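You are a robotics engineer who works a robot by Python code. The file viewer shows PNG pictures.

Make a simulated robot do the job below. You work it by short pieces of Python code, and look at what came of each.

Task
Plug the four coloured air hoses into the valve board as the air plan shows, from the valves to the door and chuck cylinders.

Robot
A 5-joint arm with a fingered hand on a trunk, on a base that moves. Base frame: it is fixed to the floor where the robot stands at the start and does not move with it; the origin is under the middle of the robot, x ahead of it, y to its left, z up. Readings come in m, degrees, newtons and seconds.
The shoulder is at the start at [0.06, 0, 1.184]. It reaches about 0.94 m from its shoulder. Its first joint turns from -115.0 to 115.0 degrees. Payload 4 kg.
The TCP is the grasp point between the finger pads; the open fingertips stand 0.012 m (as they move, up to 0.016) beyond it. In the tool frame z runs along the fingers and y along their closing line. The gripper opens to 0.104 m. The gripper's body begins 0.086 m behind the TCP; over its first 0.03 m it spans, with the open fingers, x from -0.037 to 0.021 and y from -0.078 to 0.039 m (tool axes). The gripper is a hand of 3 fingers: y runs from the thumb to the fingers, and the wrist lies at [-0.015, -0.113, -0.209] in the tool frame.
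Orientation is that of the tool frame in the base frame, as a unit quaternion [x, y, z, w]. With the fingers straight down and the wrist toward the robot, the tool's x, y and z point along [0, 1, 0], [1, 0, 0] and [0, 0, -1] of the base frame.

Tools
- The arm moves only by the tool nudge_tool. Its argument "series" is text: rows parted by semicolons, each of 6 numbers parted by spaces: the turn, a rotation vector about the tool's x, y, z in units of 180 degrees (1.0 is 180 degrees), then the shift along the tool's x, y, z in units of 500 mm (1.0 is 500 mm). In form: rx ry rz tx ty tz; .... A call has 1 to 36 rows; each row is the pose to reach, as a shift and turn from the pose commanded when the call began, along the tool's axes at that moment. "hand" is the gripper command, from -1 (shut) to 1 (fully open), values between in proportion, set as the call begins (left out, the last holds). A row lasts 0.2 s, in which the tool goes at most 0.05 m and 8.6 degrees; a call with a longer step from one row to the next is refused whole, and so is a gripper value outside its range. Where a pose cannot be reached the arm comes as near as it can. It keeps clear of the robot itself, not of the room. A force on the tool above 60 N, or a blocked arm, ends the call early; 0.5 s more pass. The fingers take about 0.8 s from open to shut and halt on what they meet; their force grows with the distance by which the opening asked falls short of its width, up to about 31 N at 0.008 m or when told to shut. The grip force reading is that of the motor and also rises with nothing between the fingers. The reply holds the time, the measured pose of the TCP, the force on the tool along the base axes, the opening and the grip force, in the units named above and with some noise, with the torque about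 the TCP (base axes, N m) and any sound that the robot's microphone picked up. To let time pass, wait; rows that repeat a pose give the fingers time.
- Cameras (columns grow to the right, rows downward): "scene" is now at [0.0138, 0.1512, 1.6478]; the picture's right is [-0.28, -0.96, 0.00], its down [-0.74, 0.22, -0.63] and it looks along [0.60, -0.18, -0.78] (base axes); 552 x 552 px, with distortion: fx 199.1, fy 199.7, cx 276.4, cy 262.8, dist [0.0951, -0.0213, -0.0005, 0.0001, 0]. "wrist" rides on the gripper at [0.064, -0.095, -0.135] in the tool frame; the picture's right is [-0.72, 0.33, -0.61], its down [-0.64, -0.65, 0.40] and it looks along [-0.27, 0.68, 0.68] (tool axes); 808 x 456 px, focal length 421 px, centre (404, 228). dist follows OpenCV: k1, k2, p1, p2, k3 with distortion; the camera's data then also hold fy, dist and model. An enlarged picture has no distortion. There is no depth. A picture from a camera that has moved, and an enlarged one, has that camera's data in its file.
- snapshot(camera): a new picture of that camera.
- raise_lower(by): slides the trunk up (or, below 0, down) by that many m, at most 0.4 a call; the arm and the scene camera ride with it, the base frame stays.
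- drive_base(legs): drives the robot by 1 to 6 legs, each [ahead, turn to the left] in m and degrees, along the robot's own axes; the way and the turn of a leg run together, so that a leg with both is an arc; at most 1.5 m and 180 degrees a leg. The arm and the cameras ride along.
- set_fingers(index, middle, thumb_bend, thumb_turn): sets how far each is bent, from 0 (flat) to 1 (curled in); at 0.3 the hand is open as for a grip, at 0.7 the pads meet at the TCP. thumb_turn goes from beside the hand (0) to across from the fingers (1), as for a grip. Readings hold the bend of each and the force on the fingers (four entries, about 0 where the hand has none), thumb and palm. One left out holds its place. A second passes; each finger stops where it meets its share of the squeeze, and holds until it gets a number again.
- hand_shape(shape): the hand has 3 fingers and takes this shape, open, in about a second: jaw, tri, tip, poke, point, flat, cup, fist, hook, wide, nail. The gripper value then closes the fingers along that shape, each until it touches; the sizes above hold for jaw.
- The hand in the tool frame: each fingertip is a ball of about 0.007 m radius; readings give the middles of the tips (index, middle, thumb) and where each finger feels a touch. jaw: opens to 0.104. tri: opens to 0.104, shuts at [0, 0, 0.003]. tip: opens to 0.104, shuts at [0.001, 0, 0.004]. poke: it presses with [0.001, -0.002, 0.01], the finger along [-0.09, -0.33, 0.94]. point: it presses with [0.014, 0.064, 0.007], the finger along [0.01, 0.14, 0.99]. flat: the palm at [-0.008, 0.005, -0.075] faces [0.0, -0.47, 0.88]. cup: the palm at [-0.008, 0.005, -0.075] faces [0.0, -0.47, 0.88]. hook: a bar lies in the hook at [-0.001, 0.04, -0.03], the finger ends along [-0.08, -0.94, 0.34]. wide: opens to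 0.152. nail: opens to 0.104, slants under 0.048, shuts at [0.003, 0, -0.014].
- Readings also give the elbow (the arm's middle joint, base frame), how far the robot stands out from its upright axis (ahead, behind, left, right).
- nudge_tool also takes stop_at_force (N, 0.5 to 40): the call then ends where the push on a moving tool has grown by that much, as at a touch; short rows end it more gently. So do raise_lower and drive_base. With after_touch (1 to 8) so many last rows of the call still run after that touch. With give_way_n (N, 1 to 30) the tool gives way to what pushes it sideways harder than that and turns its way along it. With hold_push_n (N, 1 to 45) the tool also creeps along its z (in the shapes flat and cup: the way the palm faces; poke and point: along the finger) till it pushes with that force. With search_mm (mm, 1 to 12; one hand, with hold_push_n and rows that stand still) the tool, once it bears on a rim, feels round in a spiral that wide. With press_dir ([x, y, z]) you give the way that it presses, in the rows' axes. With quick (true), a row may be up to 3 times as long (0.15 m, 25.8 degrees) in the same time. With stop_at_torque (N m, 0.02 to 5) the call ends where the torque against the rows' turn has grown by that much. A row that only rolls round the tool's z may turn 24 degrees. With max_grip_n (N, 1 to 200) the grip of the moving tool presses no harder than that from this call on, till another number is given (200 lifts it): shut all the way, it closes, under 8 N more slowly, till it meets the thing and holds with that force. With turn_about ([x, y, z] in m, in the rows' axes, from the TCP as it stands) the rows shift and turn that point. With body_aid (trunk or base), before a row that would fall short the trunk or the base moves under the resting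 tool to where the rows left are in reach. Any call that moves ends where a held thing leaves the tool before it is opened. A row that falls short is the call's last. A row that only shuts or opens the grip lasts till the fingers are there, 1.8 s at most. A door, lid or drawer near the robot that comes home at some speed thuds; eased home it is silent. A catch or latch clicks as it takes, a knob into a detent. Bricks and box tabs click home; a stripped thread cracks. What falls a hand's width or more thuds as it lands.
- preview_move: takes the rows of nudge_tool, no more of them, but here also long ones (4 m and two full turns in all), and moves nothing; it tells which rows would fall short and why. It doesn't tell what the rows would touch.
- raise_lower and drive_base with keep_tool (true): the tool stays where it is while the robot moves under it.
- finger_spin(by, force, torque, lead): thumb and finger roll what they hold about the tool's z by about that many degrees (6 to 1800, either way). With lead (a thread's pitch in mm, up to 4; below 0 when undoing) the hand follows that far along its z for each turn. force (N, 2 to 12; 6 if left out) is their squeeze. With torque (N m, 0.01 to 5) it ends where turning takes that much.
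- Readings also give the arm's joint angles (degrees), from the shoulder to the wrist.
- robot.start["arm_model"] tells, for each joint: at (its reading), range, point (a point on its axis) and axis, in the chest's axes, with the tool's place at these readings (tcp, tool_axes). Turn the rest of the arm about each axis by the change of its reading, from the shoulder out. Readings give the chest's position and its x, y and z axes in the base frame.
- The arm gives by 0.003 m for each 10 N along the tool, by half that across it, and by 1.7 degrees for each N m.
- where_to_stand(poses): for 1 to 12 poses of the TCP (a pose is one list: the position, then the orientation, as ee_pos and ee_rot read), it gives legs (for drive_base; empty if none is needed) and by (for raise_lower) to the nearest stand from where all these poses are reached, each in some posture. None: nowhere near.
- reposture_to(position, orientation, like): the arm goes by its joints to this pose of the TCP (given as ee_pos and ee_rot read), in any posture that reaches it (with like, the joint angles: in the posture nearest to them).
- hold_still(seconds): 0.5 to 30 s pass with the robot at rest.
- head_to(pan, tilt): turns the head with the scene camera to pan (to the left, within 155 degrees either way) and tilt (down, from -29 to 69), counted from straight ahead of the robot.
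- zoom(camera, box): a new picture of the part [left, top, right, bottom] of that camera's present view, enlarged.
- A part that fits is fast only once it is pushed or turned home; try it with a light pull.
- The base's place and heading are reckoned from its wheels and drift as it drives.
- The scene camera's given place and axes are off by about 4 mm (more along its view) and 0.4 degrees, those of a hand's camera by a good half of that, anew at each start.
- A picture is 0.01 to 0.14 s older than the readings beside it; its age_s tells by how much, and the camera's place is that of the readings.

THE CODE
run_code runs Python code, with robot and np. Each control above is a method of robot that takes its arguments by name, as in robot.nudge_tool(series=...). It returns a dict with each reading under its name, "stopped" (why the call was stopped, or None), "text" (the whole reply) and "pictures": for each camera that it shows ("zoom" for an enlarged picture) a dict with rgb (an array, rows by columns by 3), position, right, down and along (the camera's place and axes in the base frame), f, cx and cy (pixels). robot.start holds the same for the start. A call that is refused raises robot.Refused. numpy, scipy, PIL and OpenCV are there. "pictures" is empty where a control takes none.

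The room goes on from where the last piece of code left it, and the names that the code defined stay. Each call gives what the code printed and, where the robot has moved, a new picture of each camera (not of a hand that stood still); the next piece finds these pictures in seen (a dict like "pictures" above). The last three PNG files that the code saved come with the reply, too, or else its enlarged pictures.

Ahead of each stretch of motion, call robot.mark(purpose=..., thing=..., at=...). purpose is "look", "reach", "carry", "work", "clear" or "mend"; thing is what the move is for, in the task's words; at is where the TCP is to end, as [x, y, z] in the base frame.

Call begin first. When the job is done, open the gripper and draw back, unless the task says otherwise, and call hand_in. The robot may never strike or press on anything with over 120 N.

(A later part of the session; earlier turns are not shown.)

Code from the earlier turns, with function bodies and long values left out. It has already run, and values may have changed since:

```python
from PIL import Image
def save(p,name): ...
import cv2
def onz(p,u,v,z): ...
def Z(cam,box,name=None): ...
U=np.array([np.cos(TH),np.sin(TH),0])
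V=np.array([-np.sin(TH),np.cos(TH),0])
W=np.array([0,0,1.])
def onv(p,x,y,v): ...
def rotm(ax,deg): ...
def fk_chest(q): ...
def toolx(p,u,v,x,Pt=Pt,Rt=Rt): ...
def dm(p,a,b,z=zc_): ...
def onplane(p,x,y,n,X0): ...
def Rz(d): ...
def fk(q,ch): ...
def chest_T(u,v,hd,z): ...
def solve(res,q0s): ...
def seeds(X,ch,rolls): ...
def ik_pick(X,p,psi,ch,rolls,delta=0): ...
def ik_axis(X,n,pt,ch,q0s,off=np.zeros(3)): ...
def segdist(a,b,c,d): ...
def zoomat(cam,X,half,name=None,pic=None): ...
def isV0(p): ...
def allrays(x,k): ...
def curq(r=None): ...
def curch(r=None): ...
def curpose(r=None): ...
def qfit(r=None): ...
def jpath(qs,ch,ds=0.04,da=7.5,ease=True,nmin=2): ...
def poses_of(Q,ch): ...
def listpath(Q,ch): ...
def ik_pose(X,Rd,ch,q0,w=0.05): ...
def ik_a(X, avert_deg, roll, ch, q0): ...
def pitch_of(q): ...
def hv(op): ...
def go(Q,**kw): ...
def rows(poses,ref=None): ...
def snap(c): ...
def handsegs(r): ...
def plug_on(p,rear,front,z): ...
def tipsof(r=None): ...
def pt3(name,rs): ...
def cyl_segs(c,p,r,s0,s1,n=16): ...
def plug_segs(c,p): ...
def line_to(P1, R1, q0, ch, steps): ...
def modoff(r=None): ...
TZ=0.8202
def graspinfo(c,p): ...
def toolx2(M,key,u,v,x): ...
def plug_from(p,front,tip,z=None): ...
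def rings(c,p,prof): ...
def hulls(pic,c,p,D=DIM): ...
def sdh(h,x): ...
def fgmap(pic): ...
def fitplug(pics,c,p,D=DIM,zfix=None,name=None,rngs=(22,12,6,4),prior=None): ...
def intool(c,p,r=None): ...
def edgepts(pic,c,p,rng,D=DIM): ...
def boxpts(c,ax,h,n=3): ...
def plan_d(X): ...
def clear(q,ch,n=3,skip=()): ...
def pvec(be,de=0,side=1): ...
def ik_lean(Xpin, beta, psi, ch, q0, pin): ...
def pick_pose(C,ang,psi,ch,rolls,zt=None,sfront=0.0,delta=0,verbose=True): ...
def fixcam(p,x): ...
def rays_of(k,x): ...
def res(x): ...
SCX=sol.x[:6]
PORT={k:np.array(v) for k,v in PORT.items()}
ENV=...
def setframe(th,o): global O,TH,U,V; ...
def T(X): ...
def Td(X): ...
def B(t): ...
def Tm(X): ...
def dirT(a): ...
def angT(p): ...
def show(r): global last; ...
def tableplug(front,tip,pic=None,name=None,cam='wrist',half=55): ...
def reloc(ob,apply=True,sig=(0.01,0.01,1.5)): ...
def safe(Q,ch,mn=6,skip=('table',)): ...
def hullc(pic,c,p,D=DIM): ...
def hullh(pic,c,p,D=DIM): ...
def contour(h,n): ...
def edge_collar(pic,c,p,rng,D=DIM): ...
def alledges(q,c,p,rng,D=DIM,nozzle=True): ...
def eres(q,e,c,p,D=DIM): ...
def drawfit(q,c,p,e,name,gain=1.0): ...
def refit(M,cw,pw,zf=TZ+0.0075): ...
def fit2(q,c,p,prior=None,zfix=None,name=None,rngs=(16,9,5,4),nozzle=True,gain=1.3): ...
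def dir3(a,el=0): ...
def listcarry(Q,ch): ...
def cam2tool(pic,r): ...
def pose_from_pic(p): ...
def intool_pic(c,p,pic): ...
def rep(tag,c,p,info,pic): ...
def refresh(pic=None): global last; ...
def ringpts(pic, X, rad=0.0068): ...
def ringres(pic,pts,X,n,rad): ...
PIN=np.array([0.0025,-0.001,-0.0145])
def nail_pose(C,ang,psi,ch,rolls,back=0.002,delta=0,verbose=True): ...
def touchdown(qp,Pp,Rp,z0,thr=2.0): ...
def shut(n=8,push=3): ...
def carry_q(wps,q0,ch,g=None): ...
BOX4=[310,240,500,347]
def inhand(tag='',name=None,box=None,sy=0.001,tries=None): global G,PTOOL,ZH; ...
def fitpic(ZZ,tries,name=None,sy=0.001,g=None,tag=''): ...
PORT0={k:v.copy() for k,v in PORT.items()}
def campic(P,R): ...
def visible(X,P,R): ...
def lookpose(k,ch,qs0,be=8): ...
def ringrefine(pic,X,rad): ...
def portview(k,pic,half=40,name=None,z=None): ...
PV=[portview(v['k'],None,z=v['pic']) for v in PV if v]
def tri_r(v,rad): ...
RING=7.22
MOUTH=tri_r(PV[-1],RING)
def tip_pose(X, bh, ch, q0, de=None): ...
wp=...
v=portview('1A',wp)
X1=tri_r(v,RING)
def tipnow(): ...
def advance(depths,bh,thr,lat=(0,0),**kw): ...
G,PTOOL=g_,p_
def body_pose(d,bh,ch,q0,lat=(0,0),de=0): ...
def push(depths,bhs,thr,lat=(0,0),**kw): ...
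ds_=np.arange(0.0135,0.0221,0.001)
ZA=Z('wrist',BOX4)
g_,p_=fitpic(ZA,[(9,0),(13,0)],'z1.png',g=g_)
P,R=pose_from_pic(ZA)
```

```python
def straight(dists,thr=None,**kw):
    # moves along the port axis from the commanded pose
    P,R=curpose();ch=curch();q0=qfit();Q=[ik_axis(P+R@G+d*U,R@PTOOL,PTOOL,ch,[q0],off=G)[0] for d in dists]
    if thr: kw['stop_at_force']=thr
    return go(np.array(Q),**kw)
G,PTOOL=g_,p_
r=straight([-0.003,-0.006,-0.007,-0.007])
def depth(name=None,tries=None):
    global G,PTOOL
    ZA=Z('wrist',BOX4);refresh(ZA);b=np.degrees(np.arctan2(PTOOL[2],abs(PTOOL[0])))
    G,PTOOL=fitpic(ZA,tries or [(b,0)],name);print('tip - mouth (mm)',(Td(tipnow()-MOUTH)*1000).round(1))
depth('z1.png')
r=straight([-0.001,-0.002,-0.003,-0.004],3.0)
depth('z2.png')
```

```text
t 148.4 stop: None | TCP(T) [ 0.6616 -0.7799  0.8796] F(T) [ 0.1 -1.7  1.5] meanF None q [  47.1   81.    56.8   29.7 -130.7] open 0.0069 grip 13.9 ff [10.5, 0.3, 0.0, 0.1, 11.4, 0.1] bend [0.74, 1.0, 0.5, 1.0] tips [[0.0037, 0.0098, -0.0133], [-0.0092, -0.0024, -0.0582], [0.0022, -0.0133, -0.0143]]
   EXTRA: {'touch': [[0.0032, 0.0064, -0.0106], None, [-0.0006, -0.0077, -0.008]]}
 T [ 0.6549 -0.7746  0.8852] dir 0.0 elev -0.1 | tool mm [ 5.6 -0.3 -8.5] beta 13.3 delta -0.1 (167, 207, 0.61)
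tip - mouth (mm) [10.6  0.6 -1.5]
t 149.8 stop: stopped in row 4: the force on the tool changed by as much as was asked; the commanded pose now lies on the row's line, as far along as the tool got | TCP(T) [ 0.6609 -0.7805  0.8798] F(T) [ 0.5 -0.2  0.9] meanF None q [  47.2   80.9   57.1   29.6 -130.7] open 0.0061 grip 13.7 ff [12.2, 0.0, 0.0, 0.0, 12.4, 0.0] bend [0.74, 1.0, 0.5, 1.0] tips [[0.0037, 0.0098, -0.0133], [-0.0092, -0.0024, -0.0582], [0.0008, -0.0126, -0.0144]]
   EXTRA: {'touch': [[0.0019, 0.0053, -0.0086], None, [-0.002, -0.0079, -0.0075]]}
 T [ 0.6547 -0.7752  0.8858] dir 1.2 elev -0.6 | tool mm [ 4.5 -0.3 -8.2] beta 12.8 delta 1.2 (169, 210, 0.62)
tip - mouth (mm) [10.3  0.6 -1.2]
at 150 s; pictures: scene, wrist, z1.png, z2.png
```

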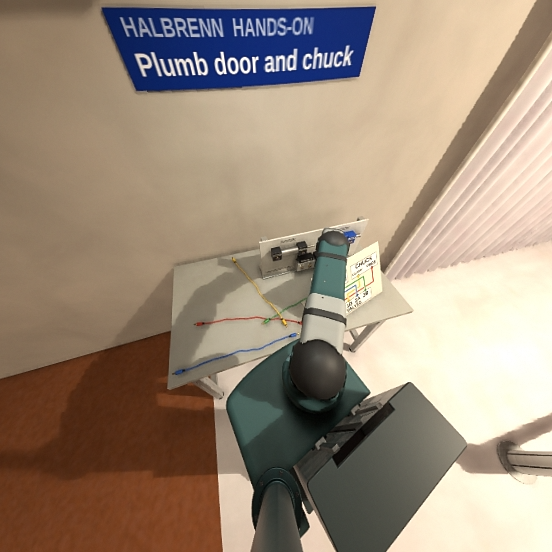

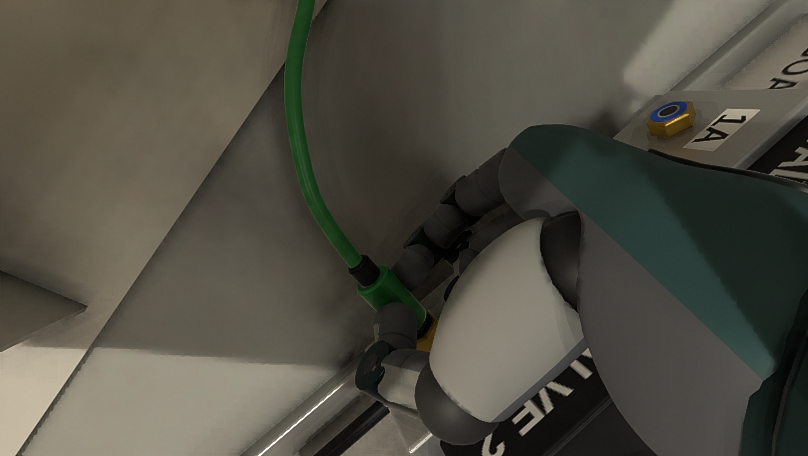

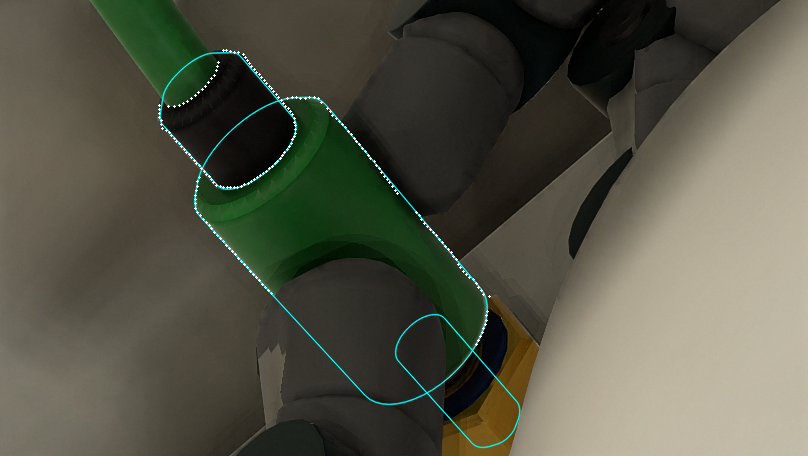

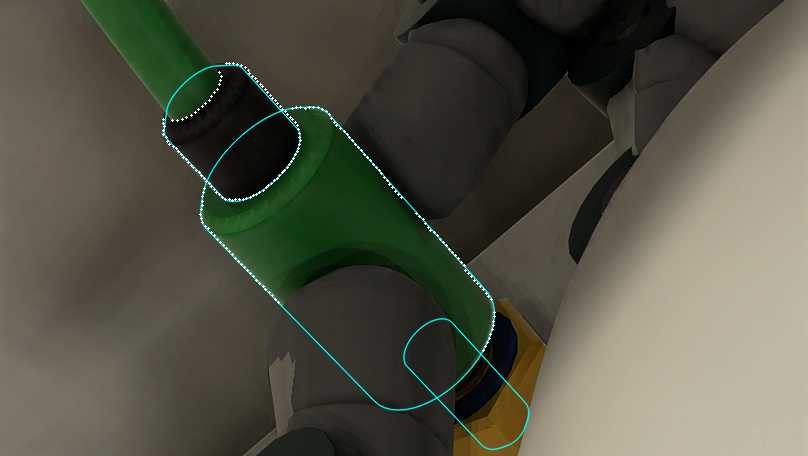

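```python
P,R=curpose();ch=curch();q0=qfit()
cW=P+R@G
r=robot.nudge_tool(series=rows([(P,R)]),hand=hv(0.021));show(r)
Gn=PIN+0.007*pvec(12,0,-1)
q1,e=ik_axis(cW,U,pvec(12,0,-1),ch,[q0],off=Gn);print(clear(q1,ch))
r=go(jpath([q0,q1,],ch,ds=0.005,nmin=3))
ZA=Z('wrist',BOX4,'z2.png');refresh(ZA)
r=robot.nudge_tool(series='0 0 0 0 0 0; 0 0 0 0 0 0',hand=-1,max_grip_n=20);show(r)
ZB=Z('wrist',BOX4);refresh(ZB);G=Gn.copy();PTOOL=pvec(12,0,-1)
r=straight(np.arange(0.002,0.0161,0.002),20)
ZC=Z('wrist',BOX4,'z3.png');rr=r
r=straight([-0.004,-0.008,-0.009])
for ZZ in (ZA,ZB,ZC):
    g_,p_=fitpic(ZZ,[(12,0)],'z1.png',g=Gn+([0.003,0,0] if ZZ is ZC else 0));P,R=pose_from_pic(ZZ);print('tip - mouth (mm)',(Td(P+R@(g_+0.0275*p_)-MOUTH)*1000).round(1))
```

```text
t 150.9 stop: None | TCP(T) [ 0.6608 -0.7806  0.8795] F(T) [-0.1  0.  -0.5] meanF [0.35 0.42 0.18] q [  47.2   80.9   57.1   29.7 -130.8] open 0.0223 grip 0.1 ff [0.0, 0.0, 0.0, 0.1, 0.0, 0.1] bend [0.72, 0.94, 0.5, 1.0] tips [[0.0012, 0.0192, -0.014], [-0.0086, -0.0041, -0.0494], [0.0017, -0.0189, -0.0148]]
[(16, 'palm', 'manifold'), (17, 'fingers', 'manifold'), (24, 'cam', 'plan')]
t 152.0 stop: None | TCP(T) [ 0.6526 -0.7825  0.8751] F(T) [-0.4 -0.1  0. ] meanF None q [  47.8   81.2   57.3   30.  -130.3] open 0.0217 grip 0.0 ff [0.0, 0.0, 0.1, 0.1, 0.0, 0.0] bend [0.72, 0.93, 0.5, 1.0] tips [[0.0025, 0.0181, -0.0141], [-0.0084, -0.0042, -0.0468], [0.002, -0.0183, -0.0153]]
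t 153.5 stop: None | TCP(T) [ 0.6528 -0.7825  0.8751] F(T) [2.1 0.9 0.9] meanF [ 0.12  0.41 -0.15] q [  47.8   81.2   57.2   30.  -130.3] open 0.0085 grip 20.3 ff [17.5, 0.1, 0.0, 0.0, 17.1, 0.0] bend [0.74, 0.97, 0.5, 1.0] tips [[0.0031, 0.0101, -0.0141], [-0.0092, -0.004, -0.0545], [0.0028, -0.0129, -0.0155]]
   EXTRA: {'touch': [[0.003, 0.006, -0.0146], None, [0.0031, -0.0083, -0.0154]]}
t 155.4 stop: None | TCP(T) [ 0.6613 -0.7823  0.8738] F(T) [-19.6   0.5  -0.9] meanF None q [  47.3   83.4   52.4   33.2 -129.8] open 0.009 grip 20.3 ff [20.5, 0.1, 0.1, 0.0, 20.5, 0.0] bend [0.75, 1.0, 0.5, 1.0] tips [[0.0036, 0.0096, -0.0135], [-0.0083, -0.002, -0.0597], [0.0061, -0.0136, -0.0162]]
   EXTRA: {'touch': [[0.0035, 0.0062, -0.0139], None, [0.0055, -0.0081, -0.0161]], 'heard': 'snap'}
t 156.1 stop: None | TCP(T) [ 0.6605 -0.7833  0.8739] F(T) [-4.9 -0.7  0.3] meanF None q [  47.5   82.4   54.6   31.7 -130.1] open 0.0088 grip 20.0 ff [18.7, 0.0, 0.1, 0.0, 18.9, 0.1] bend [0.75, 1.0, 0.5, 1.0] tips [[0.0027, 0.0102, -0.014], [-0.0083, -0.002, -0.0597], [0.0044, -0.0131, -0.0168]]
   EXTRA: {'touch': [[0.0032, 0.0057, -0.0156], None, [0.0037, -0.0074, -0.0153]]}
 T [ 0.6544 -0.7747  0.8865] dir -1.3 elev -0.4 | tool mm [ -4.1  -0.5 -12.5] beta 13.3 delta -0.5 (167, 205, 0.65)
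tip - mouth (mm) [10.  -0.1 -0.3]
 T [ 0.6541 -0.7744  0.8871] dir -1.8 elev -1.7 | tool mm [ -3.8  -0.7 -13.2] beta 14.6 delta 0.1 (162, 184, 0.64)
tip - mouth (mm) [ 9.7 -0.  -0.4]
 T [ 0.658  -0.7737  0.8856] dir -1.9 elev -0.1 | tool mm [ -0.3  -0.9 -14.3] beta 13.2 delta -1.5 (149, 189, 0.65)
tip - mouth (mm) [13.7  0.5 -1.1]
at 156 s; pictures: scene, wrist, z2.png, z3.png, z1.png
```

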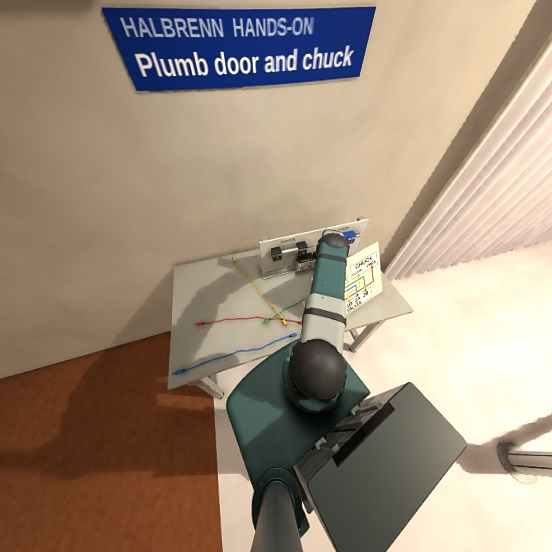

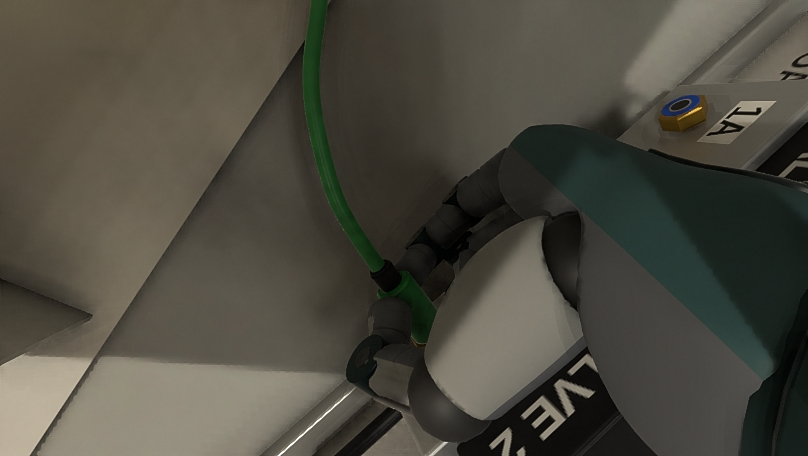

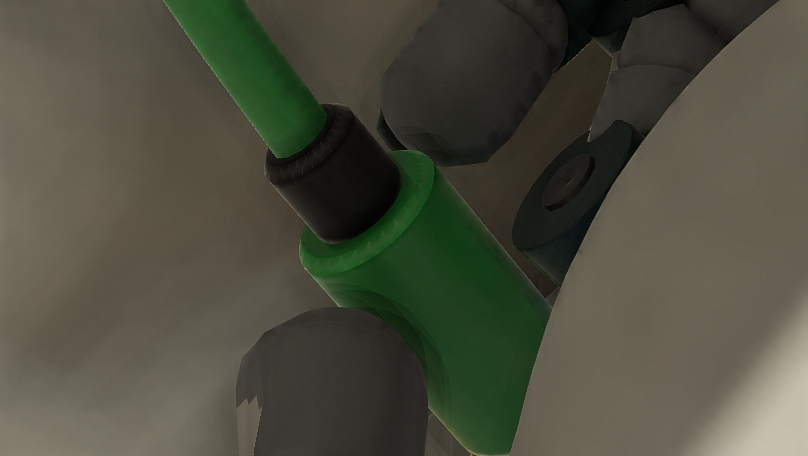

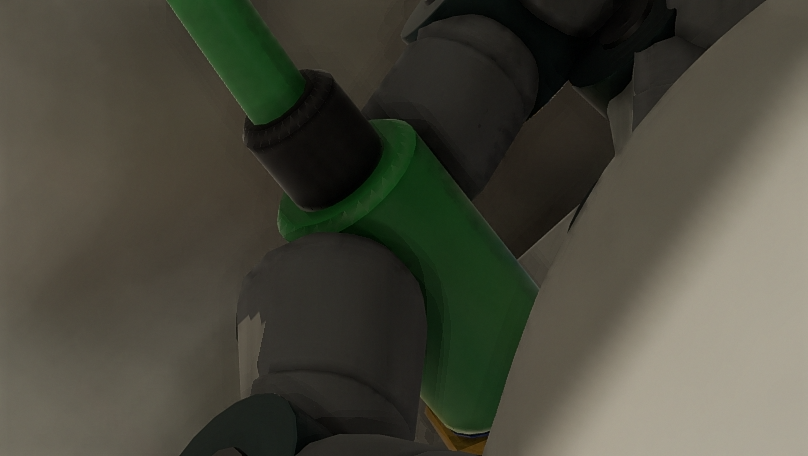

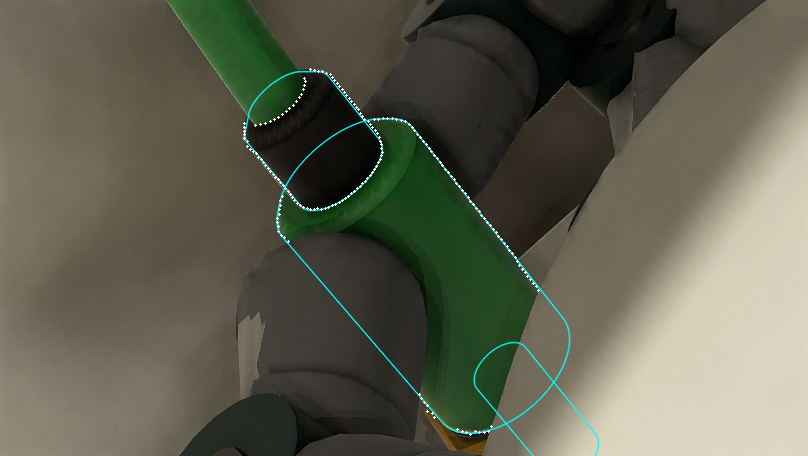

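```python
import inspect, time
wp=refresh(); save(wp,'w.png'); sp=snap('scene'); 
Image.fromarray(cv2.resize(sp['rgb'],None,fx=2,fy=2,interpolation=cv2.INTER_CUBIC)).save('s.png')
print(last['text'][:1500])
```

```text
t: 156.1
ee_pos: [0.8977, -0.4829, 0.8739]
ee_rot: [-0.214, 0.899, -0.344, 0.166]
ft_force: [-4.3, -2.5, 0.3]
moment: [0.06, -0.04, 0.02]
opening: 0.0088
grasp_force: 20.0
shape: nail
bend: [0.75, 1.0, 0.5, 1.0]
finger forces: [18.7, 0.0, 0.1, 0.0, 18.9, 0.1]
fingertips: [[0.0027, 0.0102, -0.014], [-0.0083, -0.002, -0.0597], [0.0044, -0.0131, -0.0168]]
touch: [[0.0032, 0.0057, -0.0156], -, [0.0037, -0.0074, -0.0153]]
joint angles: [47.5, 82.4, 0.0, 54.6, 0.0, 31.7, -130.1]
elbow: [0.584, -0.3871, 1.3381]
joints allow a turn about the tool's z of: [0.0, 0.0]
trunk travel left (down, up): [-0.842, 0.148]
robot x, y, heading: [0.1962, -0.3629, 37.3]
stands out: [0.537, 0.286, 0.326, 0.54]
chest position: [0.1975, -0.3637, 1.3297]
chest axes: [[0.796, 0.6053, 0.0002], [-0.6053, 0.796, 0.0003], [0.0, -0.0003, 1.0]]
head pan, tilt: [-32.1, 50.0]
at 156 s; pictures: w.png, s.png
```

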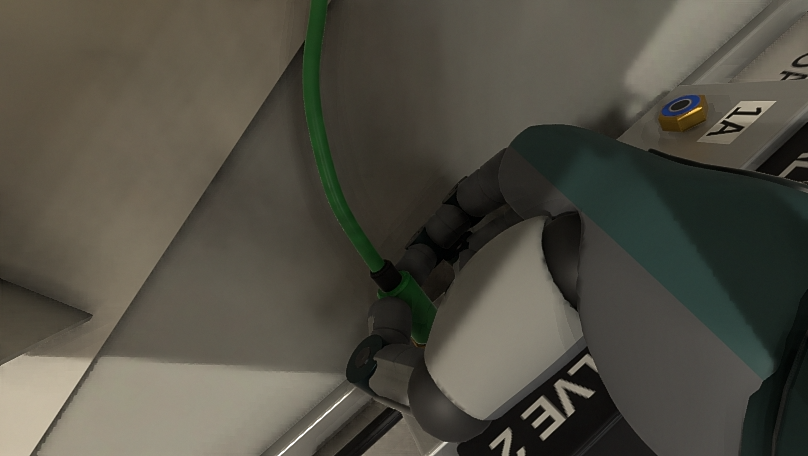

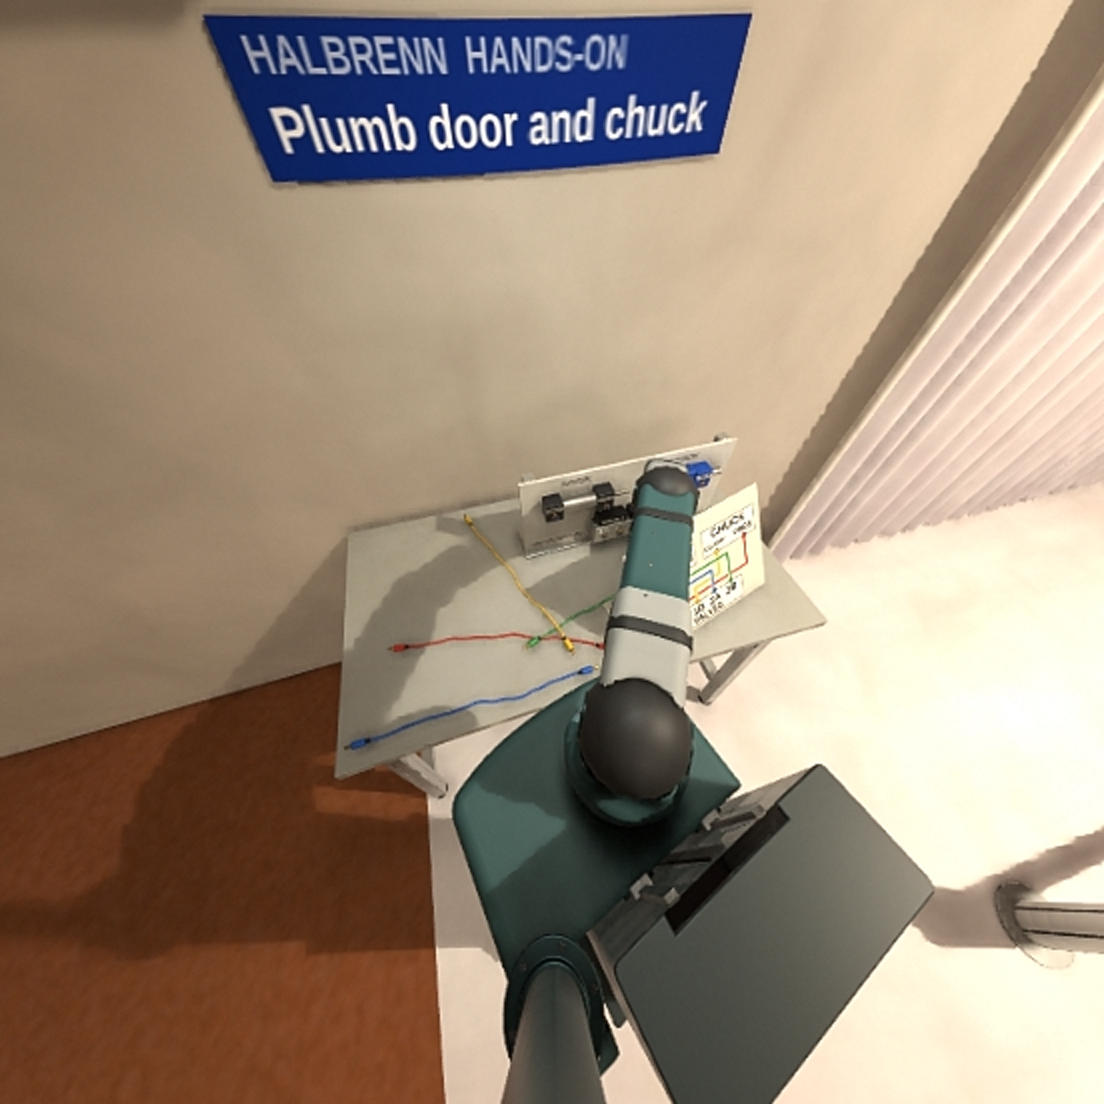

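```python
P,R=curpose()
robot.mark(purpose='work',thing='green hose in valve port 2B (light pull check)',at=(P-0.005*U).tolist())
p0=P.copy()
r=straight([-0.0015,-0.003,-0.0045,-0.0055,-0.0055,-0.0055])
print('moved mm',Td(np.array(r['ee_pos'])-p0)*1000)
```

```text
t 157.3 stop: None | TCP(T) [ 0.6584 -0.7839  0.8759] F(T) [ 7.   0.3 -0.4] meanF [ 6.86 -0.4  -0.18] q [  47.6   81.8   55.5   31.2 -130.1] open 0.0083 grip 19.8 ff [18.2, 0.1, 0.0, 0.0, 17.5, 0.1] bend [0.74, 1.0, 0.5, 1.0] tips [[0.0027, 0.0102, -0.014], [-0.0083, -0.002, -0.0597], [0.0044, -0.0131, -0.0168]]
   EXTRA: {'touch': [[0.003, 0.0063, -0.0145], None, [0.004, -0.0081, -0.015]]}
moved mm [-1.1255 -0.7152 -0.5437]
at 157 s; pictures: scene, wrist
```

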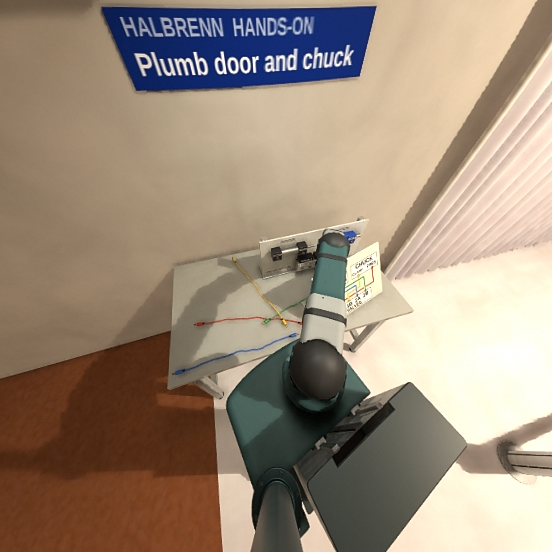

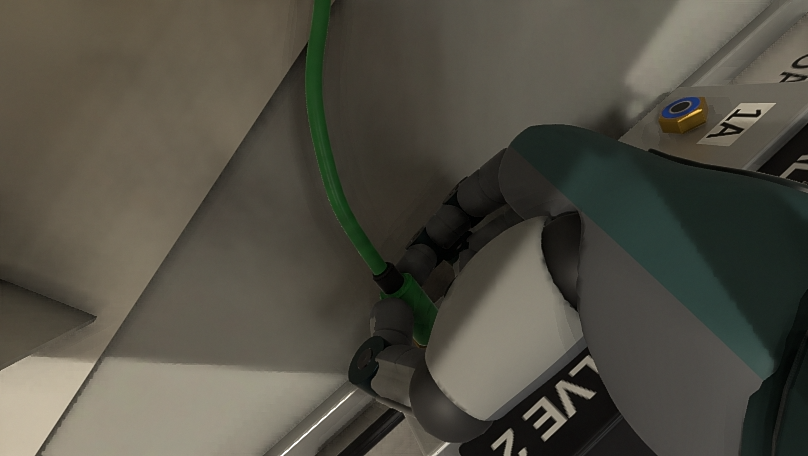

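```python
wp=refresh();P,R=curpose();print('axes T',Td(R[:,0]).round(2),Td(R[:,1]).round(2),Td(R[:,2]).round(2))
sp=snap('scene');spf=fixcam(sp,SCX)
zb=zoomat('scene',B([0.38,-0.40,0.828]),46,'zb.png',spf)
print({k:(v if k!='rgb' else v.shape) for k,v in zb.items()})
ch=curch();print(clear(qfit(),ch,5))
```

```text
axes T [-0.98 -0.14 -0.15] [ 0.    0.72 -0.69] [ 0.21 -0.68 -0.71]
{'position': array([ 0.1245, -0.2554,  1.7939]), 'right': array([ 0.0901, -0.9959,  0.0001]), 'down': array([-0.7632, -0.0691, -0.6425]), 'along': array([ 0.6399,  0.0578, -0.7663]), 'f': 1201.2, 'cx': 259.9, 'cy': -132.5, 'age_s': 0.025, 'rgb': (552, 552, 3)}
[(12, 'palm', 'manifold'), (13, 'fingers', 'manifold'), (21, 'palm', 'valves'), (25, 'fingers', 'valves'), (26, 'ring', 'CLAMPblk')]
at 157 s; pictures: zb.png
```

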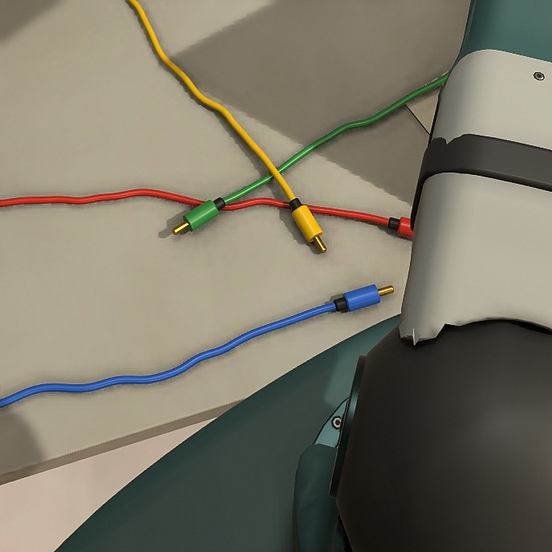

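```python
zbf=fixcam(zb,SCX);z=TZ+0.0075
def plug2(pic,rear,tip,z=TZ+0.0075):
    a=onz(pic,*rear,z);b=onz(pic,*tip,z);d=(b-a)/np.linalg.norm(b-a);return b-0.0275*d,angT(d),np.linalg.norm(b-a)
for nm,a,b in (('blue',(346,302),(393,289)),('yellow',(299,209),(324,250)),('green',(214,208),(174,233))):
    c,an,L=plug2(zbf,a,b);print(nm,T(c),round(an,1),round(L,4))
cb,ab,_=plug2(zbf,(346,302),(393,289))
ch=curch();q0=qfit();P,R=curpose()
qp,Pp,Rp=nail_pose(cb,ab,0,ch,[-25],back=0.003)
qh=ik_pose(Pp+[0,0,0.04],Rp,ch,qp)
q1=ik_pose(P-0.012*R[:,2]-0.003*U,R,ch,q0)
q2=ik_pose(P-0.032*R[:,2]-0.012*U,R,ch,q1)
qs=carry_q([(0.615,-0.66,0.92,-20,8,12),(0.57,-0.54,0.92,-50,8,15),(0.46,-0.47,0.90,-75,4,20)],q2,ch)
Q=jpath([q0,q1]+qs+[qh],ch)
ENV.pop('redplug',None)
for q in Q: print(q.round(0),T(fk(q,ch)[0]).round(3),clear(q,ch,2))
```

```text
blue [ 0.3477 -0.4613  0.8277] -91.2 0.0399
yellow [ 0.4206 -0.4395  0.8277] -167.3 0.0408
green [ 0.4513 -0.3565  0.8277] 107.3 0.0395
nail q [ 31.8  87.5 135.5 -81.7 -19.3] err 0.0000 beta 11.9 side -1.0 wrist [ 0.236 -0.433  1.022] [(5, 'fingers', 'redplug'), (39, 'palm', 'redplug'), (115, 'ring', 'redplug')]
[  47.   79.   60.   29. -130.] [ 0.653 -0.778  0.883] [(16, 'palm', 'manifold'), (17, 'fingers', 'manifold')]
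[  47.   75.   66.   27. -129.] [ 0.643 -0.767  0.895] [(10, 'cam', 'plan'), (25, 'stalk', 'plan')]
[  46.   71.   75.   22. -126.] [ 0.63  -0.745  0.904] [(0, 'cam', 'plan'), (15, 'stalk', 'plan')]
[  44.   68.   82.   16. -118.] [ 0.623 -0.716  0.907] [(0, 'cam', 'plan'), (14, 'stalk', 'plan')]
[  42.   66.   88.   10. -109.] [ 0.618 -0.689  0.909] [(2, 'cam', 'plan'), (16, 'stalk', 'plan')]
[  39.   64.   93.    5. -100.] [ 0.61  -0.661  0.909] [(4, 'cam', 'plan'), (18, 'stalk', 'plan')]
[ 37.  62.  98.   1. -91.] [ 0.602 -0.631  0.909] [(5, 'cam', 'plan'), (19, 'stalk', 'plan')]
[ 35.  60. 102.  -3. -83.] [ 0.594 -0.602  0.911] [(13, 'cam', 'plan'), (26, 'stalk', 'plan')]
[ 32.  59. 107.  -7. -74.] [ 0.584 -0.573  0.911] [(42, 'block', 'plan'), (47, 'cam', 'plan')]
[ 30.  58. 111. -13. -65.] [ 0.57  -0.548  0.908] [(43, 'block', 'plan'), (47, 'wrist', 'plan')]
[ 29.  58. 116. -22. -58.] [ 0.555 -0.53   0.902] [(47, 'wrist', 'plan'), (51, 'block', 'plan')]
[ 28.  60. 120. -30. -54.] [ 0.546 -0.518  0.897] [(54, 'wrist', 'plan'), (56, 'block', 'plan')]
[ 28.  61. 123. -39. -50.] [ 0.537 -0.509  0.894] [(60, 'block', 'plan'), (66, 'wrist', 'plan')]
[ 27.  63. 126. -48. -47.] [ 0.528 -0.5    0.892] [(69, 'block', 'plan'), (71, 'ring', 'plan')]
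[ 27.  65. 129. -57. -43.] [ 0.515 -0.492  0.892] [(75, 'fingers', 'table'), (77, 'block', 'plan')]
[ 26.  67. 132. -65. -39.] [ 0.498 -0.483  0.892] [(76, 'fingers', 'table'), (86, 'ring', 'plan')]
[ 26.  70. 136. -74. -34.] [ 0.466 -0.472  0.887] [(71, 'fingers', 'table'), (101, 'ring', 'plan')]
[ 27.  73. 138. -78. -29.] [ 0.429 -0.466  0.877] [(62, 'fingers', 'table'), (108, 'palm', 'table')]
[ 29.  77. 140. -80. -24.] [ 0.392 -0.466  0.867] [(52, 'fingers', 'table'), (99, 'palm', 'table')]
[ 31.  79. 142. -81. -21.] [ 0.364 -0.465  0.859] [(45, 'fingers', 'table'), (92, 'palm', 'table')]
[ 32.  81. 142. -82. -19.] [ 0.349 -0.464  0.855] [(40, 'fingers', 'table'), (88, 'palm', 'table')]
at 157 s; pictures: none, as the robot has not moved
```

```python
def addplug(k):
    m=PORT0[k]+[0,-0.003,-0.0015]
    ENV['plug'+k]=(m+[-0.036,-0.0075,-0.0075],m+[0,0.0075,0.0075])
addplug('2B')
q1=ik_pose(P-0.010*R[:,2]-0.001*U,R,ch,q0)
q2=ik_pose(P-0.024*R[:,2]-0.004*U,R,ch,q1)
qs=carry_q([(0.638,-0.70,0.905,-6,2,12),(0.622,-0.63,0.905,-28,8,12),(0.585,-0.545,0.905,-55,8,15),(0.47,-0.475,0.895,-75,4,15)],q2,ch)
Q=jpath([q0,q1]+qs+[qh],ch)
for q in Q: print(q.round(0),T(fk(q,ch)[0]).round(3),clear(q,ch,3))
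```

```text
[  47.   79.   60.   29. -130.] [ 0.654 -0.777  0.884] [(1, 'fingers', 'plug2B'), (15, 'palm', 'manifold'), (17, 'fingers', 'manifold')]
[  46.   75.   66.   27. -129.] [ 0.646 -0.762  0.894] [(13, 'cam', 'plan'), (14, 'fingers', 'plug2B'), (23, 'palm', 'manifold')]
[  44.   72.   74.   22. -122.] [ 0.639 -0.724  0.895] [(16, 'cam', 'plan'), (27, 'palm', 'manifold'), (28, 'block', 'OPENblk')]
[  41.   70.   81.   16. -114.] [ 0.632 -0.691  0.894] [(19, 'cam', 'plan'), (21, 'ring', 'OPENport'), (28, 'palm', 'manifold')]
[  39.   68.   85.   12. -105.] [ 0.627 -0.669  0.894] [(23, 'cam', 'plan'), (25, 'ring', 'OPENport'), (26, 'palm', 'manifold')]
[ 38.  67.  88.   8. -96.] [ 0.623 -0.65   0.894] [(26, 'cam', 'plan'), (27, 'palm', 'manifold'), (30, 'ring', 'OPENport')]
[ 36.  65.  93.   4. -88.] [ 0.616 -0.627  0.893] [(27, 'cam', 'plan'), (38, 'palm', 'manifold'), (41, 'fingers', 'manifold')]
[ 34.  64.  97.  -1. -79.] [ 0.61  -0.604  0.895] [(31, 'cam', 'plan'), (46, 'stalk', 'plan'), (49, 'fingers', 'manifold')]
[ 33.  62. 101.  -7. -70.] [ 0.603 -0.58   0.897] [(48, 'palm', 'SHUTblk'), (49, 'wrist', 'plan'), (51, 'palm', 'SHUTport')]
[ 31.  61. 106. -13. -62.] [ 0.59  -0.556  0.894] [(42, 'wrist', 'plan'), (46, 'block', 'plan'), (52, 'forearm', 'plan')]
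[ 30.  61. 113. -21. -54.] [ 0.563 -0.532  0.886] [(39, 'wrist', 'plan'), (49, 'block', 'plan'), (51, 'forearm', 'plan')]
[ 28.  62. 119. -30. -47.] [ 0.534 -0.51   0.879] [(53, 'wrist', 'plan'), (56, 'block', 'plan'), (60, 'fingers', 'table')]
[ 27.  63. 125. -39. -41.] [ 0.505 -0.493  0.876] [(59, 'fingers', 'table'), (69, 'block', 'plan'), (73, 'ring', 'plan')]
[ 27.  64. 130. -48. -36.] [ 0.481 -0.48   0.878] [(62, 'fingers', 'table'), (81, 'block', 'plan'), (81, 'ring', 'plan')]
[ 27.  65. 134. -57. -31.] [ 0.463 -0.473  0.882] [(67, 'fingers', 'table'), (90, 'ring', 'plan'), (94, 'block', 'plan')]
[ 28.  69. 138. -66. -27.] [ 0.43  -0.469  0.876] [(61, 'fingers', 'table'), (103, 'ring', 'plan'), (106, 'palm', 'table')]
[ 29.  74. 140. -73. -23.] [ 0.393 -0.467  0.865] [(51, 'fingers', 'table'), (97, 'palm', 'table'), (114, 'palm', 'plan')]
[ 31.  78. 142. -79. -21.] [ 0.364 -0.465  0.858] [(44, 'fingers', 'table'), (91, 'palm', 'table'), (113, 'palm', 'plan')]
[ 32.  81. 142. -82. -19.] [ 0.349 -0.464  0.855] [(40, 'fingers', 'table'), (88, 'palm', 'table'), (113, 'palm', 'plan')]
at 157 s; pictures: none, as the robot has not moved
```

```python
robot.mark(purpose='clear',thing='green hose in valve port 2B',at=fk(q2,ch)[0].tolist())
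r=robot.nudge_tool(series=rows([(P+0.003*U,R)]*3),hand=hv(0.022),max_grip_n=8);show(r)
refresh();q0=qfit();ch=curch()
Q=jpath([q0,q1]+qs+[qh],ch)
Qa=np.array([q0+(Q[0]-q0)*0.5,Q[0]]);Q=np.r_[Qa,Q[1:]]
robot.mark(purpose='reach',thing='blue hose plug',at=Pp.tolist())
r=go(Q)
```

```text
t 158.4 stop: None | TCP(T) [ 0.6575 -0.7846  0.8759] F(T) [0.3 1.2 0. ] meanF [0.35 0.2  0.14] q [  47.6   82.1   55.2   31.4 -130.1] open 0.0229 grip 0.1 ff [0.0, 0.1, 0.0, 0.0, 0.1, 0.0] bend [0.72, 0.96, 0.5, 1.0] tips [[0.0023, 0.0196, -0.0136], [-0.0092, -0.0033, -0.0507], [0.0017, -0.0203, -0.0149]]
t 162.8 stop: None | TCP(T) [ 0.3468 -0.4607  0.8549] F(T) [ 0.6 -0.7  0.5] meanF None q [ 31.6  80.9 142.6 -82.3 -18.7] open 0.0231 grip 0.1 ff [0.1, 0.0, 0.0, 0.0, 0.0, 0.0] bend [0.72, 0.93, 0.5, 1.0] tips [[0.0023, 0.0196, -0.0136], [-0.0093, -0.0039, -0.047], [0.0021, -0.0191, -0.0148]]
at 163 s; pictures: scene, wrist
```

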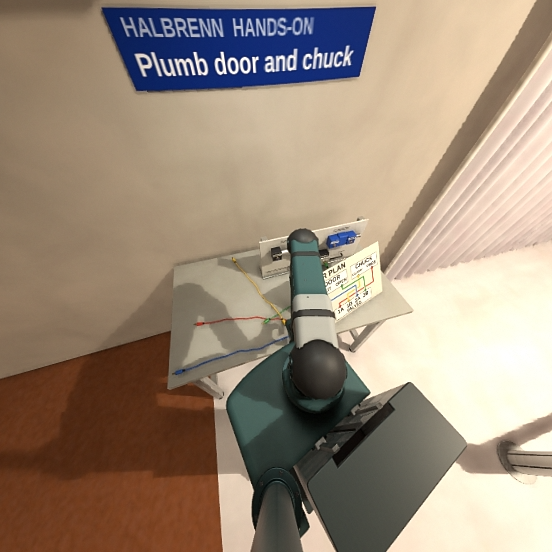

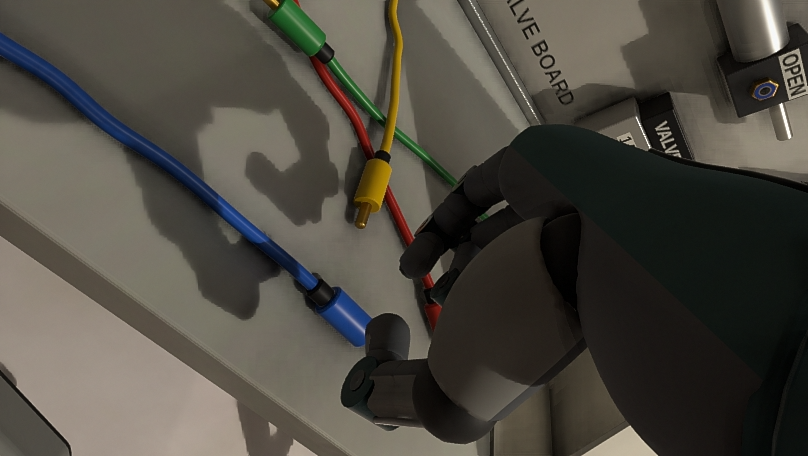

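```python
wp=refresh()
zz=zoomat('wrist',cb-0.008*dirT(ab),55,None,wp)
c,p,info=fit2(zz,cb,dirT(ab),zfix=TZ+0.0075,name='fit.png',nozzle=False,rngs=(25,16,9,5,4))
print(T(c),angT(p),info)
cb2,ab2=c,angT(p)
qp,Pp,Rp=nail_pose(cb2,ab2,0,curch(),[-25],back=0.003)
print(T(Pp),T(curpose()[0]))
```

```text
[ 0.3494 -0.4597  0.8274] -89.8109502434096 (160, 190, 0.75)
nail q [ 31.4  87.3 135.3 -81.4 -20.6] err 0.0000 beta 12.8 side -1.0 wrist [ 0.237 -0.431  1.022] [(122, 'palm', 'plan'), (128, 'fingers', 'plan'), (131, 'forearm', 'plan')]
[ 0.3504 -0.4624  0.8146] [ 0.3467 -0.4593  0.8555]
at 163 s; pictures: fit.png
```

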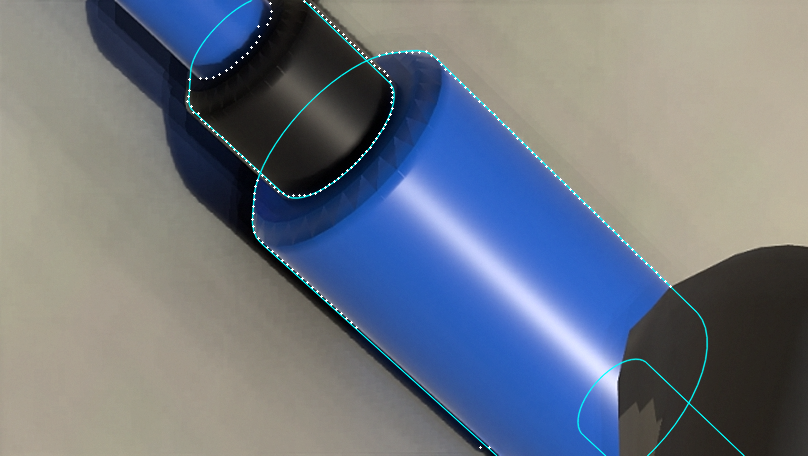

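```python
robot.mark(purpose='reach',thing='blue hose plug',at=Pp.tolist())
r=touchdown(qp,Pp,Rp,0.04)
r=shut()
P,R=curpose();G,PTOOL=R.T@(cb2-P),R.T@dirT(ab2);print(G,PTOOL)
```

```text
t 166.3 stop: stopped in row 14: the force on the tool changed by as much as was asked; the commanded pose now lies on the row's line, as far along as the tool got | TCP(T) [ 0.3523 -0.4644  0.8146] F(T) [ 0.6 -0.4  0.5] meanF None q [ 31.7  86.9 135.3 -81.  -21. ] open 0.0233 grip 0.0 ff [0.9, 0.0, 0.1, 0.0, 0.0, 0.0] bend [0.72, 0.93, 0.5, 1.0] tips [[0.0017, 0.0182, -0.0138], [-0.0093, -0.0039, -0.047], [0.0021, -0.0191, -0.0148]]
   EXTRA: {'touch': [[0.0064, 0.0138, -0.007], None, None]}
t 168.4 stop: None | TCP(T) [ 0.3515 -0.4644  0.8146] F(T) [-0.9 -0.2  4.6] meanF [-0.29 -1.14  3.84] q [ 31.6  87.  135.3 -81.1 -20.9] open 0.0103 grip 8.6 ff [9.0, 0.1, 0.0, 0.0, 7.3, 0.0] bend [0.74, 1.0, 0.5, 1.0] tips [[0.0041, 0.0114, -0.0139], [-0.0092, -0.0021, -0.0577], [0.0029, -0.0139, -0.0142]]
   EXTRA: {'touch': [[0.0036, 0.0103, -0.0124], None, [0.0025, -0.0084, -0.014]]}
[ 0.0018 -0.0021 -0.0135] [-0.9748 -0.001   0.2232]
at 168 s; pictures: scene, wrist
```

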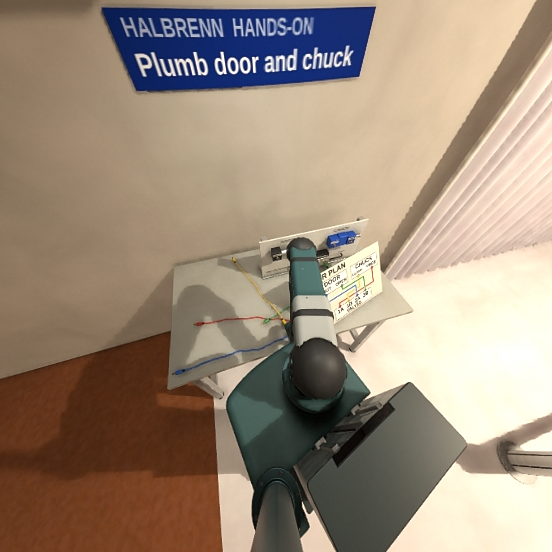

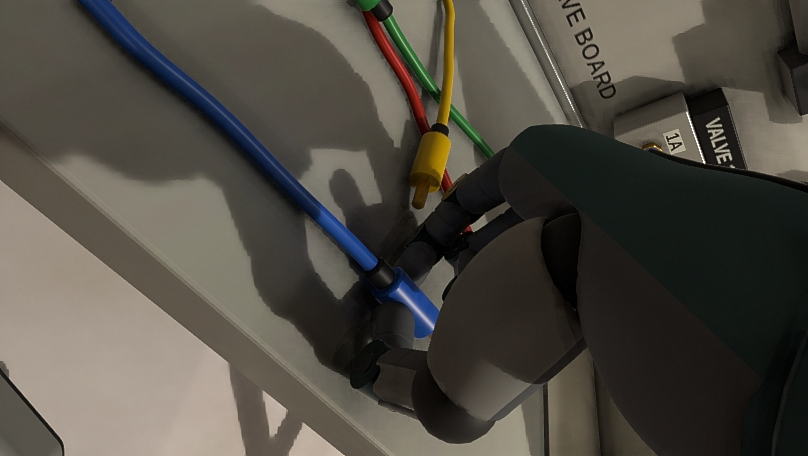

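```python
ch=curch();refresh();P,R=curpose();q0=qfit()
robot.mark(purpose='carry',thing='blue hose to valve port 2A',at=B(PORT['2A']+[-0.02,0,0]).tolist())
r=go(line_to(P,R,q0,ch,[P+[0,0,z] for z in (0.004,0.012,0.02,0.028,0.034)]))
c,p=inhand('lifted','fit.png',tries=[(13,0),(0,0),(-10,0)])
```

```text
t 170.0 stop: None | TCP(T) [ 0.3521 -0.4638  0.8477] F(T) [-0.  -0.6  0.3] meanF None q [ 31.5  81.4 140.9 -81.1 -20.9] open 0.0095 grip 3.4 ff [4.1, 0.0, 0.1, 0.1, 4.0, 0.0] bend [0.74, 0.98, 0.5, 1.0] tips [[0.0027, 0.0125, -0.0125], [-0.0092, -0.0034, -0.0552], [0.0029, -0.0139, -0.0142]]
   EXTRA: {'touch': [[0.003, 0.0078, -0.012], None, [0.0027, -0.0078, -0.0145]]}
lifted T [ 0.3531 -0.4596  0.8595] dir -88.5 elev 2.4 | tool mm [  0.3   0.3 -11.9] beta 10.5 delta 1.3 (137, 201, 0.53)
at 170 s; pictures: scene, wrist, fit.png
```

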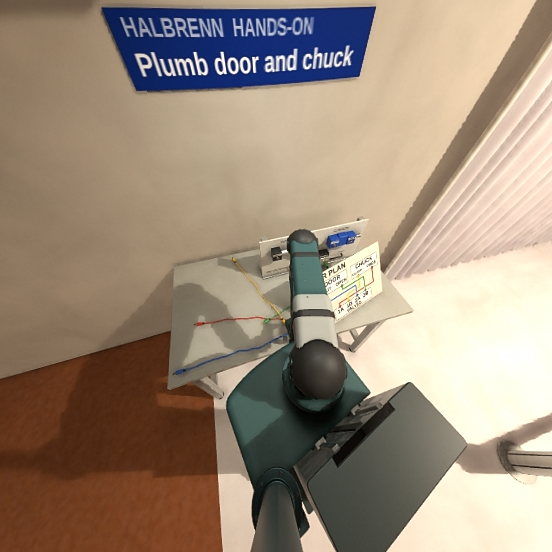

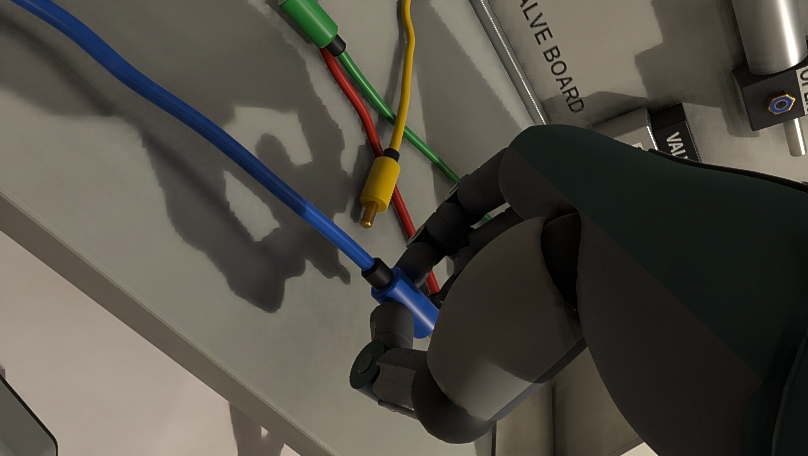

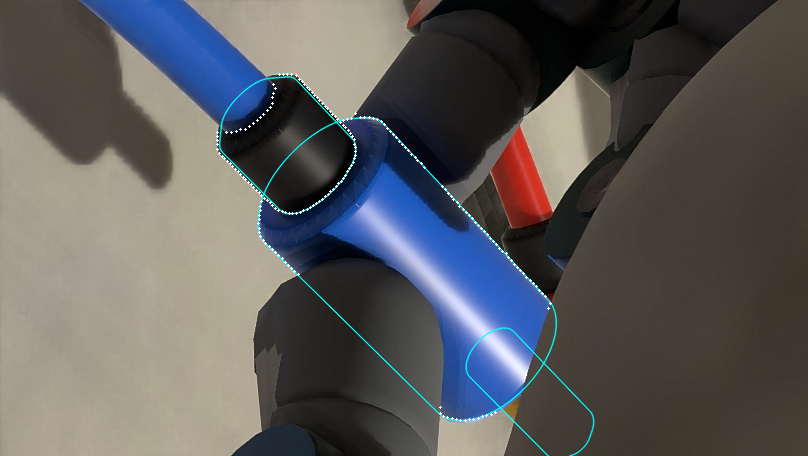

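```python
ch=curch();q0=qfit()
wps=[(0.43,-0.478,0.868,-82,6,10),(0.52,-0.51,0.872,-70,10,8),(0.588,-0.55,0.876,-58,12,6),(0.612,-0.62,0.89,-33,10,6)]
qs=carry_q(wps,q0,ch)
w=lookpose('2A',ch,qs[-1]);qs=carry_q(wps+[w],q0,ch)
Q=jpath(qs,ch,ds=0.02,da=6);listcarry(Q[::2],ch);listcarry(Q[-1:],ch);print(safe(Q,ch))
```

```text
(np.float64(0.6283), np.float64(-0.6763), np.float64(0.8958)) (array([395., 433.]), 22, 14)
[ 31.  80. 140. -79. -21.] plug [ 0.361 -0.461  0.861] dir -88 el 3 tip u 0.362 [(35, 'fingers', 'table'), (82, 'palm', 'table')]
[ 30.  75. 138. -71. -24.] plug [ 0.394 -0.469  0.866] dir -85 el 4 tip u 0.397 [(40, 'fingers', 'table'), (85, 'palm', 'table')]
[ 30.  70. 133. -59. -29.] plug [ 0.433 -0.479  0.868] dir -80 el 6 tip u 0.437 [(41, 'fingers', 'table'), (85, 'palm', 'table')]
[ 30.  67. 128. -46. -33.] plug [ 0.47  -0.492  0.869] dir -76 el 7 tip u 0.477 [(41, 'fingers', 'table'), (67, 'block', 'plan')]
[ 30.  65. 121. -35. -38.] plug [ 0.508 -0.505  0.872] dir -71 el 7 tip u 0.517 [(44, 'fingers', 'table'), (53, 'block', 'plan')]
[ 30.  65. 112. -23. -44.] plug [ 0.544 -0.521  0.871] dir -66 el 7 tip u 0.555 [(31, 'wrist', 'plan'), (38, 'forearm', 'plan')]
[ 31.  66. 104. -13. -50.] plug [ 0.578 -0.541  0.874] dir -61 el 7 tip u 0.591 [(31, 'wrist', 'plan'), (36, 'forearm', 'plan')]
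[ 33.  67.  96.  -3. -62.] plug [ 0.6   -0.572  0.881] dir -52 el 7 tip u 0.617 [(46, 'fingers', 'table'), (47, 'forearm', 'plan')]
[ 36.  67.  91.   5. -75.] plug [ 0.608 -0.605  0.887] dir -40 el 6 tip u 0.629 [(39, 'palm', 'manifold'), (40, 'cam', 'plan')]
[ 38.  68.  86.  12. -89.] plug [ 0.616 -0.633  0.893] dir -29 el 5 tip u 0.640 [(26, 'palm', 'manifold'), (28, 'ring', 'OPENport')]
[  39.   70.   81.   18. -102.] plug [ 0.623 -0.657  0.896] dir -17 el 2 tip u 0.649 [(19, 'ring', 'OPENport'), (25, 'palm', 'manifold')]
[  41.   71.   77.   23. -113.] plug [ 0.627 -0.673  0.896] dir -7 el -1 tip u 0.655 [(14, 'ring', 'OPENport'), (22, 'block', 'OPENblk')]
[  41.   72.   76.   24. -116.] plug [ 0.628 -0.676  0.896] dir -5 el -1 tip u 0.656 [(14, 'ring', 'OPENport'), (21, 'block', 'OPENblk')]
rows 24 least clearance (14, 'ring', 'OPENport') at row 22
True
at 170 s; pictures: none, as the robot has not moved
```

```python
r=go(Q)
wp=refresh();ZH=Z('wrist',BOX4)
G,PTOOL=fitpic(ZH,[(0,0),(10,0),(-10,0)],'fit.png',g=np.array([0.001,-0.0005,-0.010]))
```

```text
t 175.5 stop: None | TCP(T) [ 0.6277 -0.6839  0.8862] F(T) [0.5 0.4 0. ] meanF None q [  40.8   71.9   75.8   24.3 -116. ] open 0.0105 grip 3.5 ff [3.0, 0.1, 0.0, 0.1, 3.3, 0.0] bend [0.74, 0.98, 0.5, 1.0] tips [[0.0033, 0.0114, -0.0134], [-0.0092, -0.0034, -0.0552], [0.0022, -0.0148, -0.0144]]
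   EXTRA: {'touch': [[0.0043, 0.0065, -0.0131], None, [0.0008, -0.0074, -0.0121]]}
 T [ 0.6267 -0.6775  0.8949] dir -12.5 elev 1.0 | tool mm [  0.8  -1.1 -11.1] beta 13.1 delta -6.1 (176, 214, 0.52)
at 176 s; pictures: scene, wrist, fit.png
```

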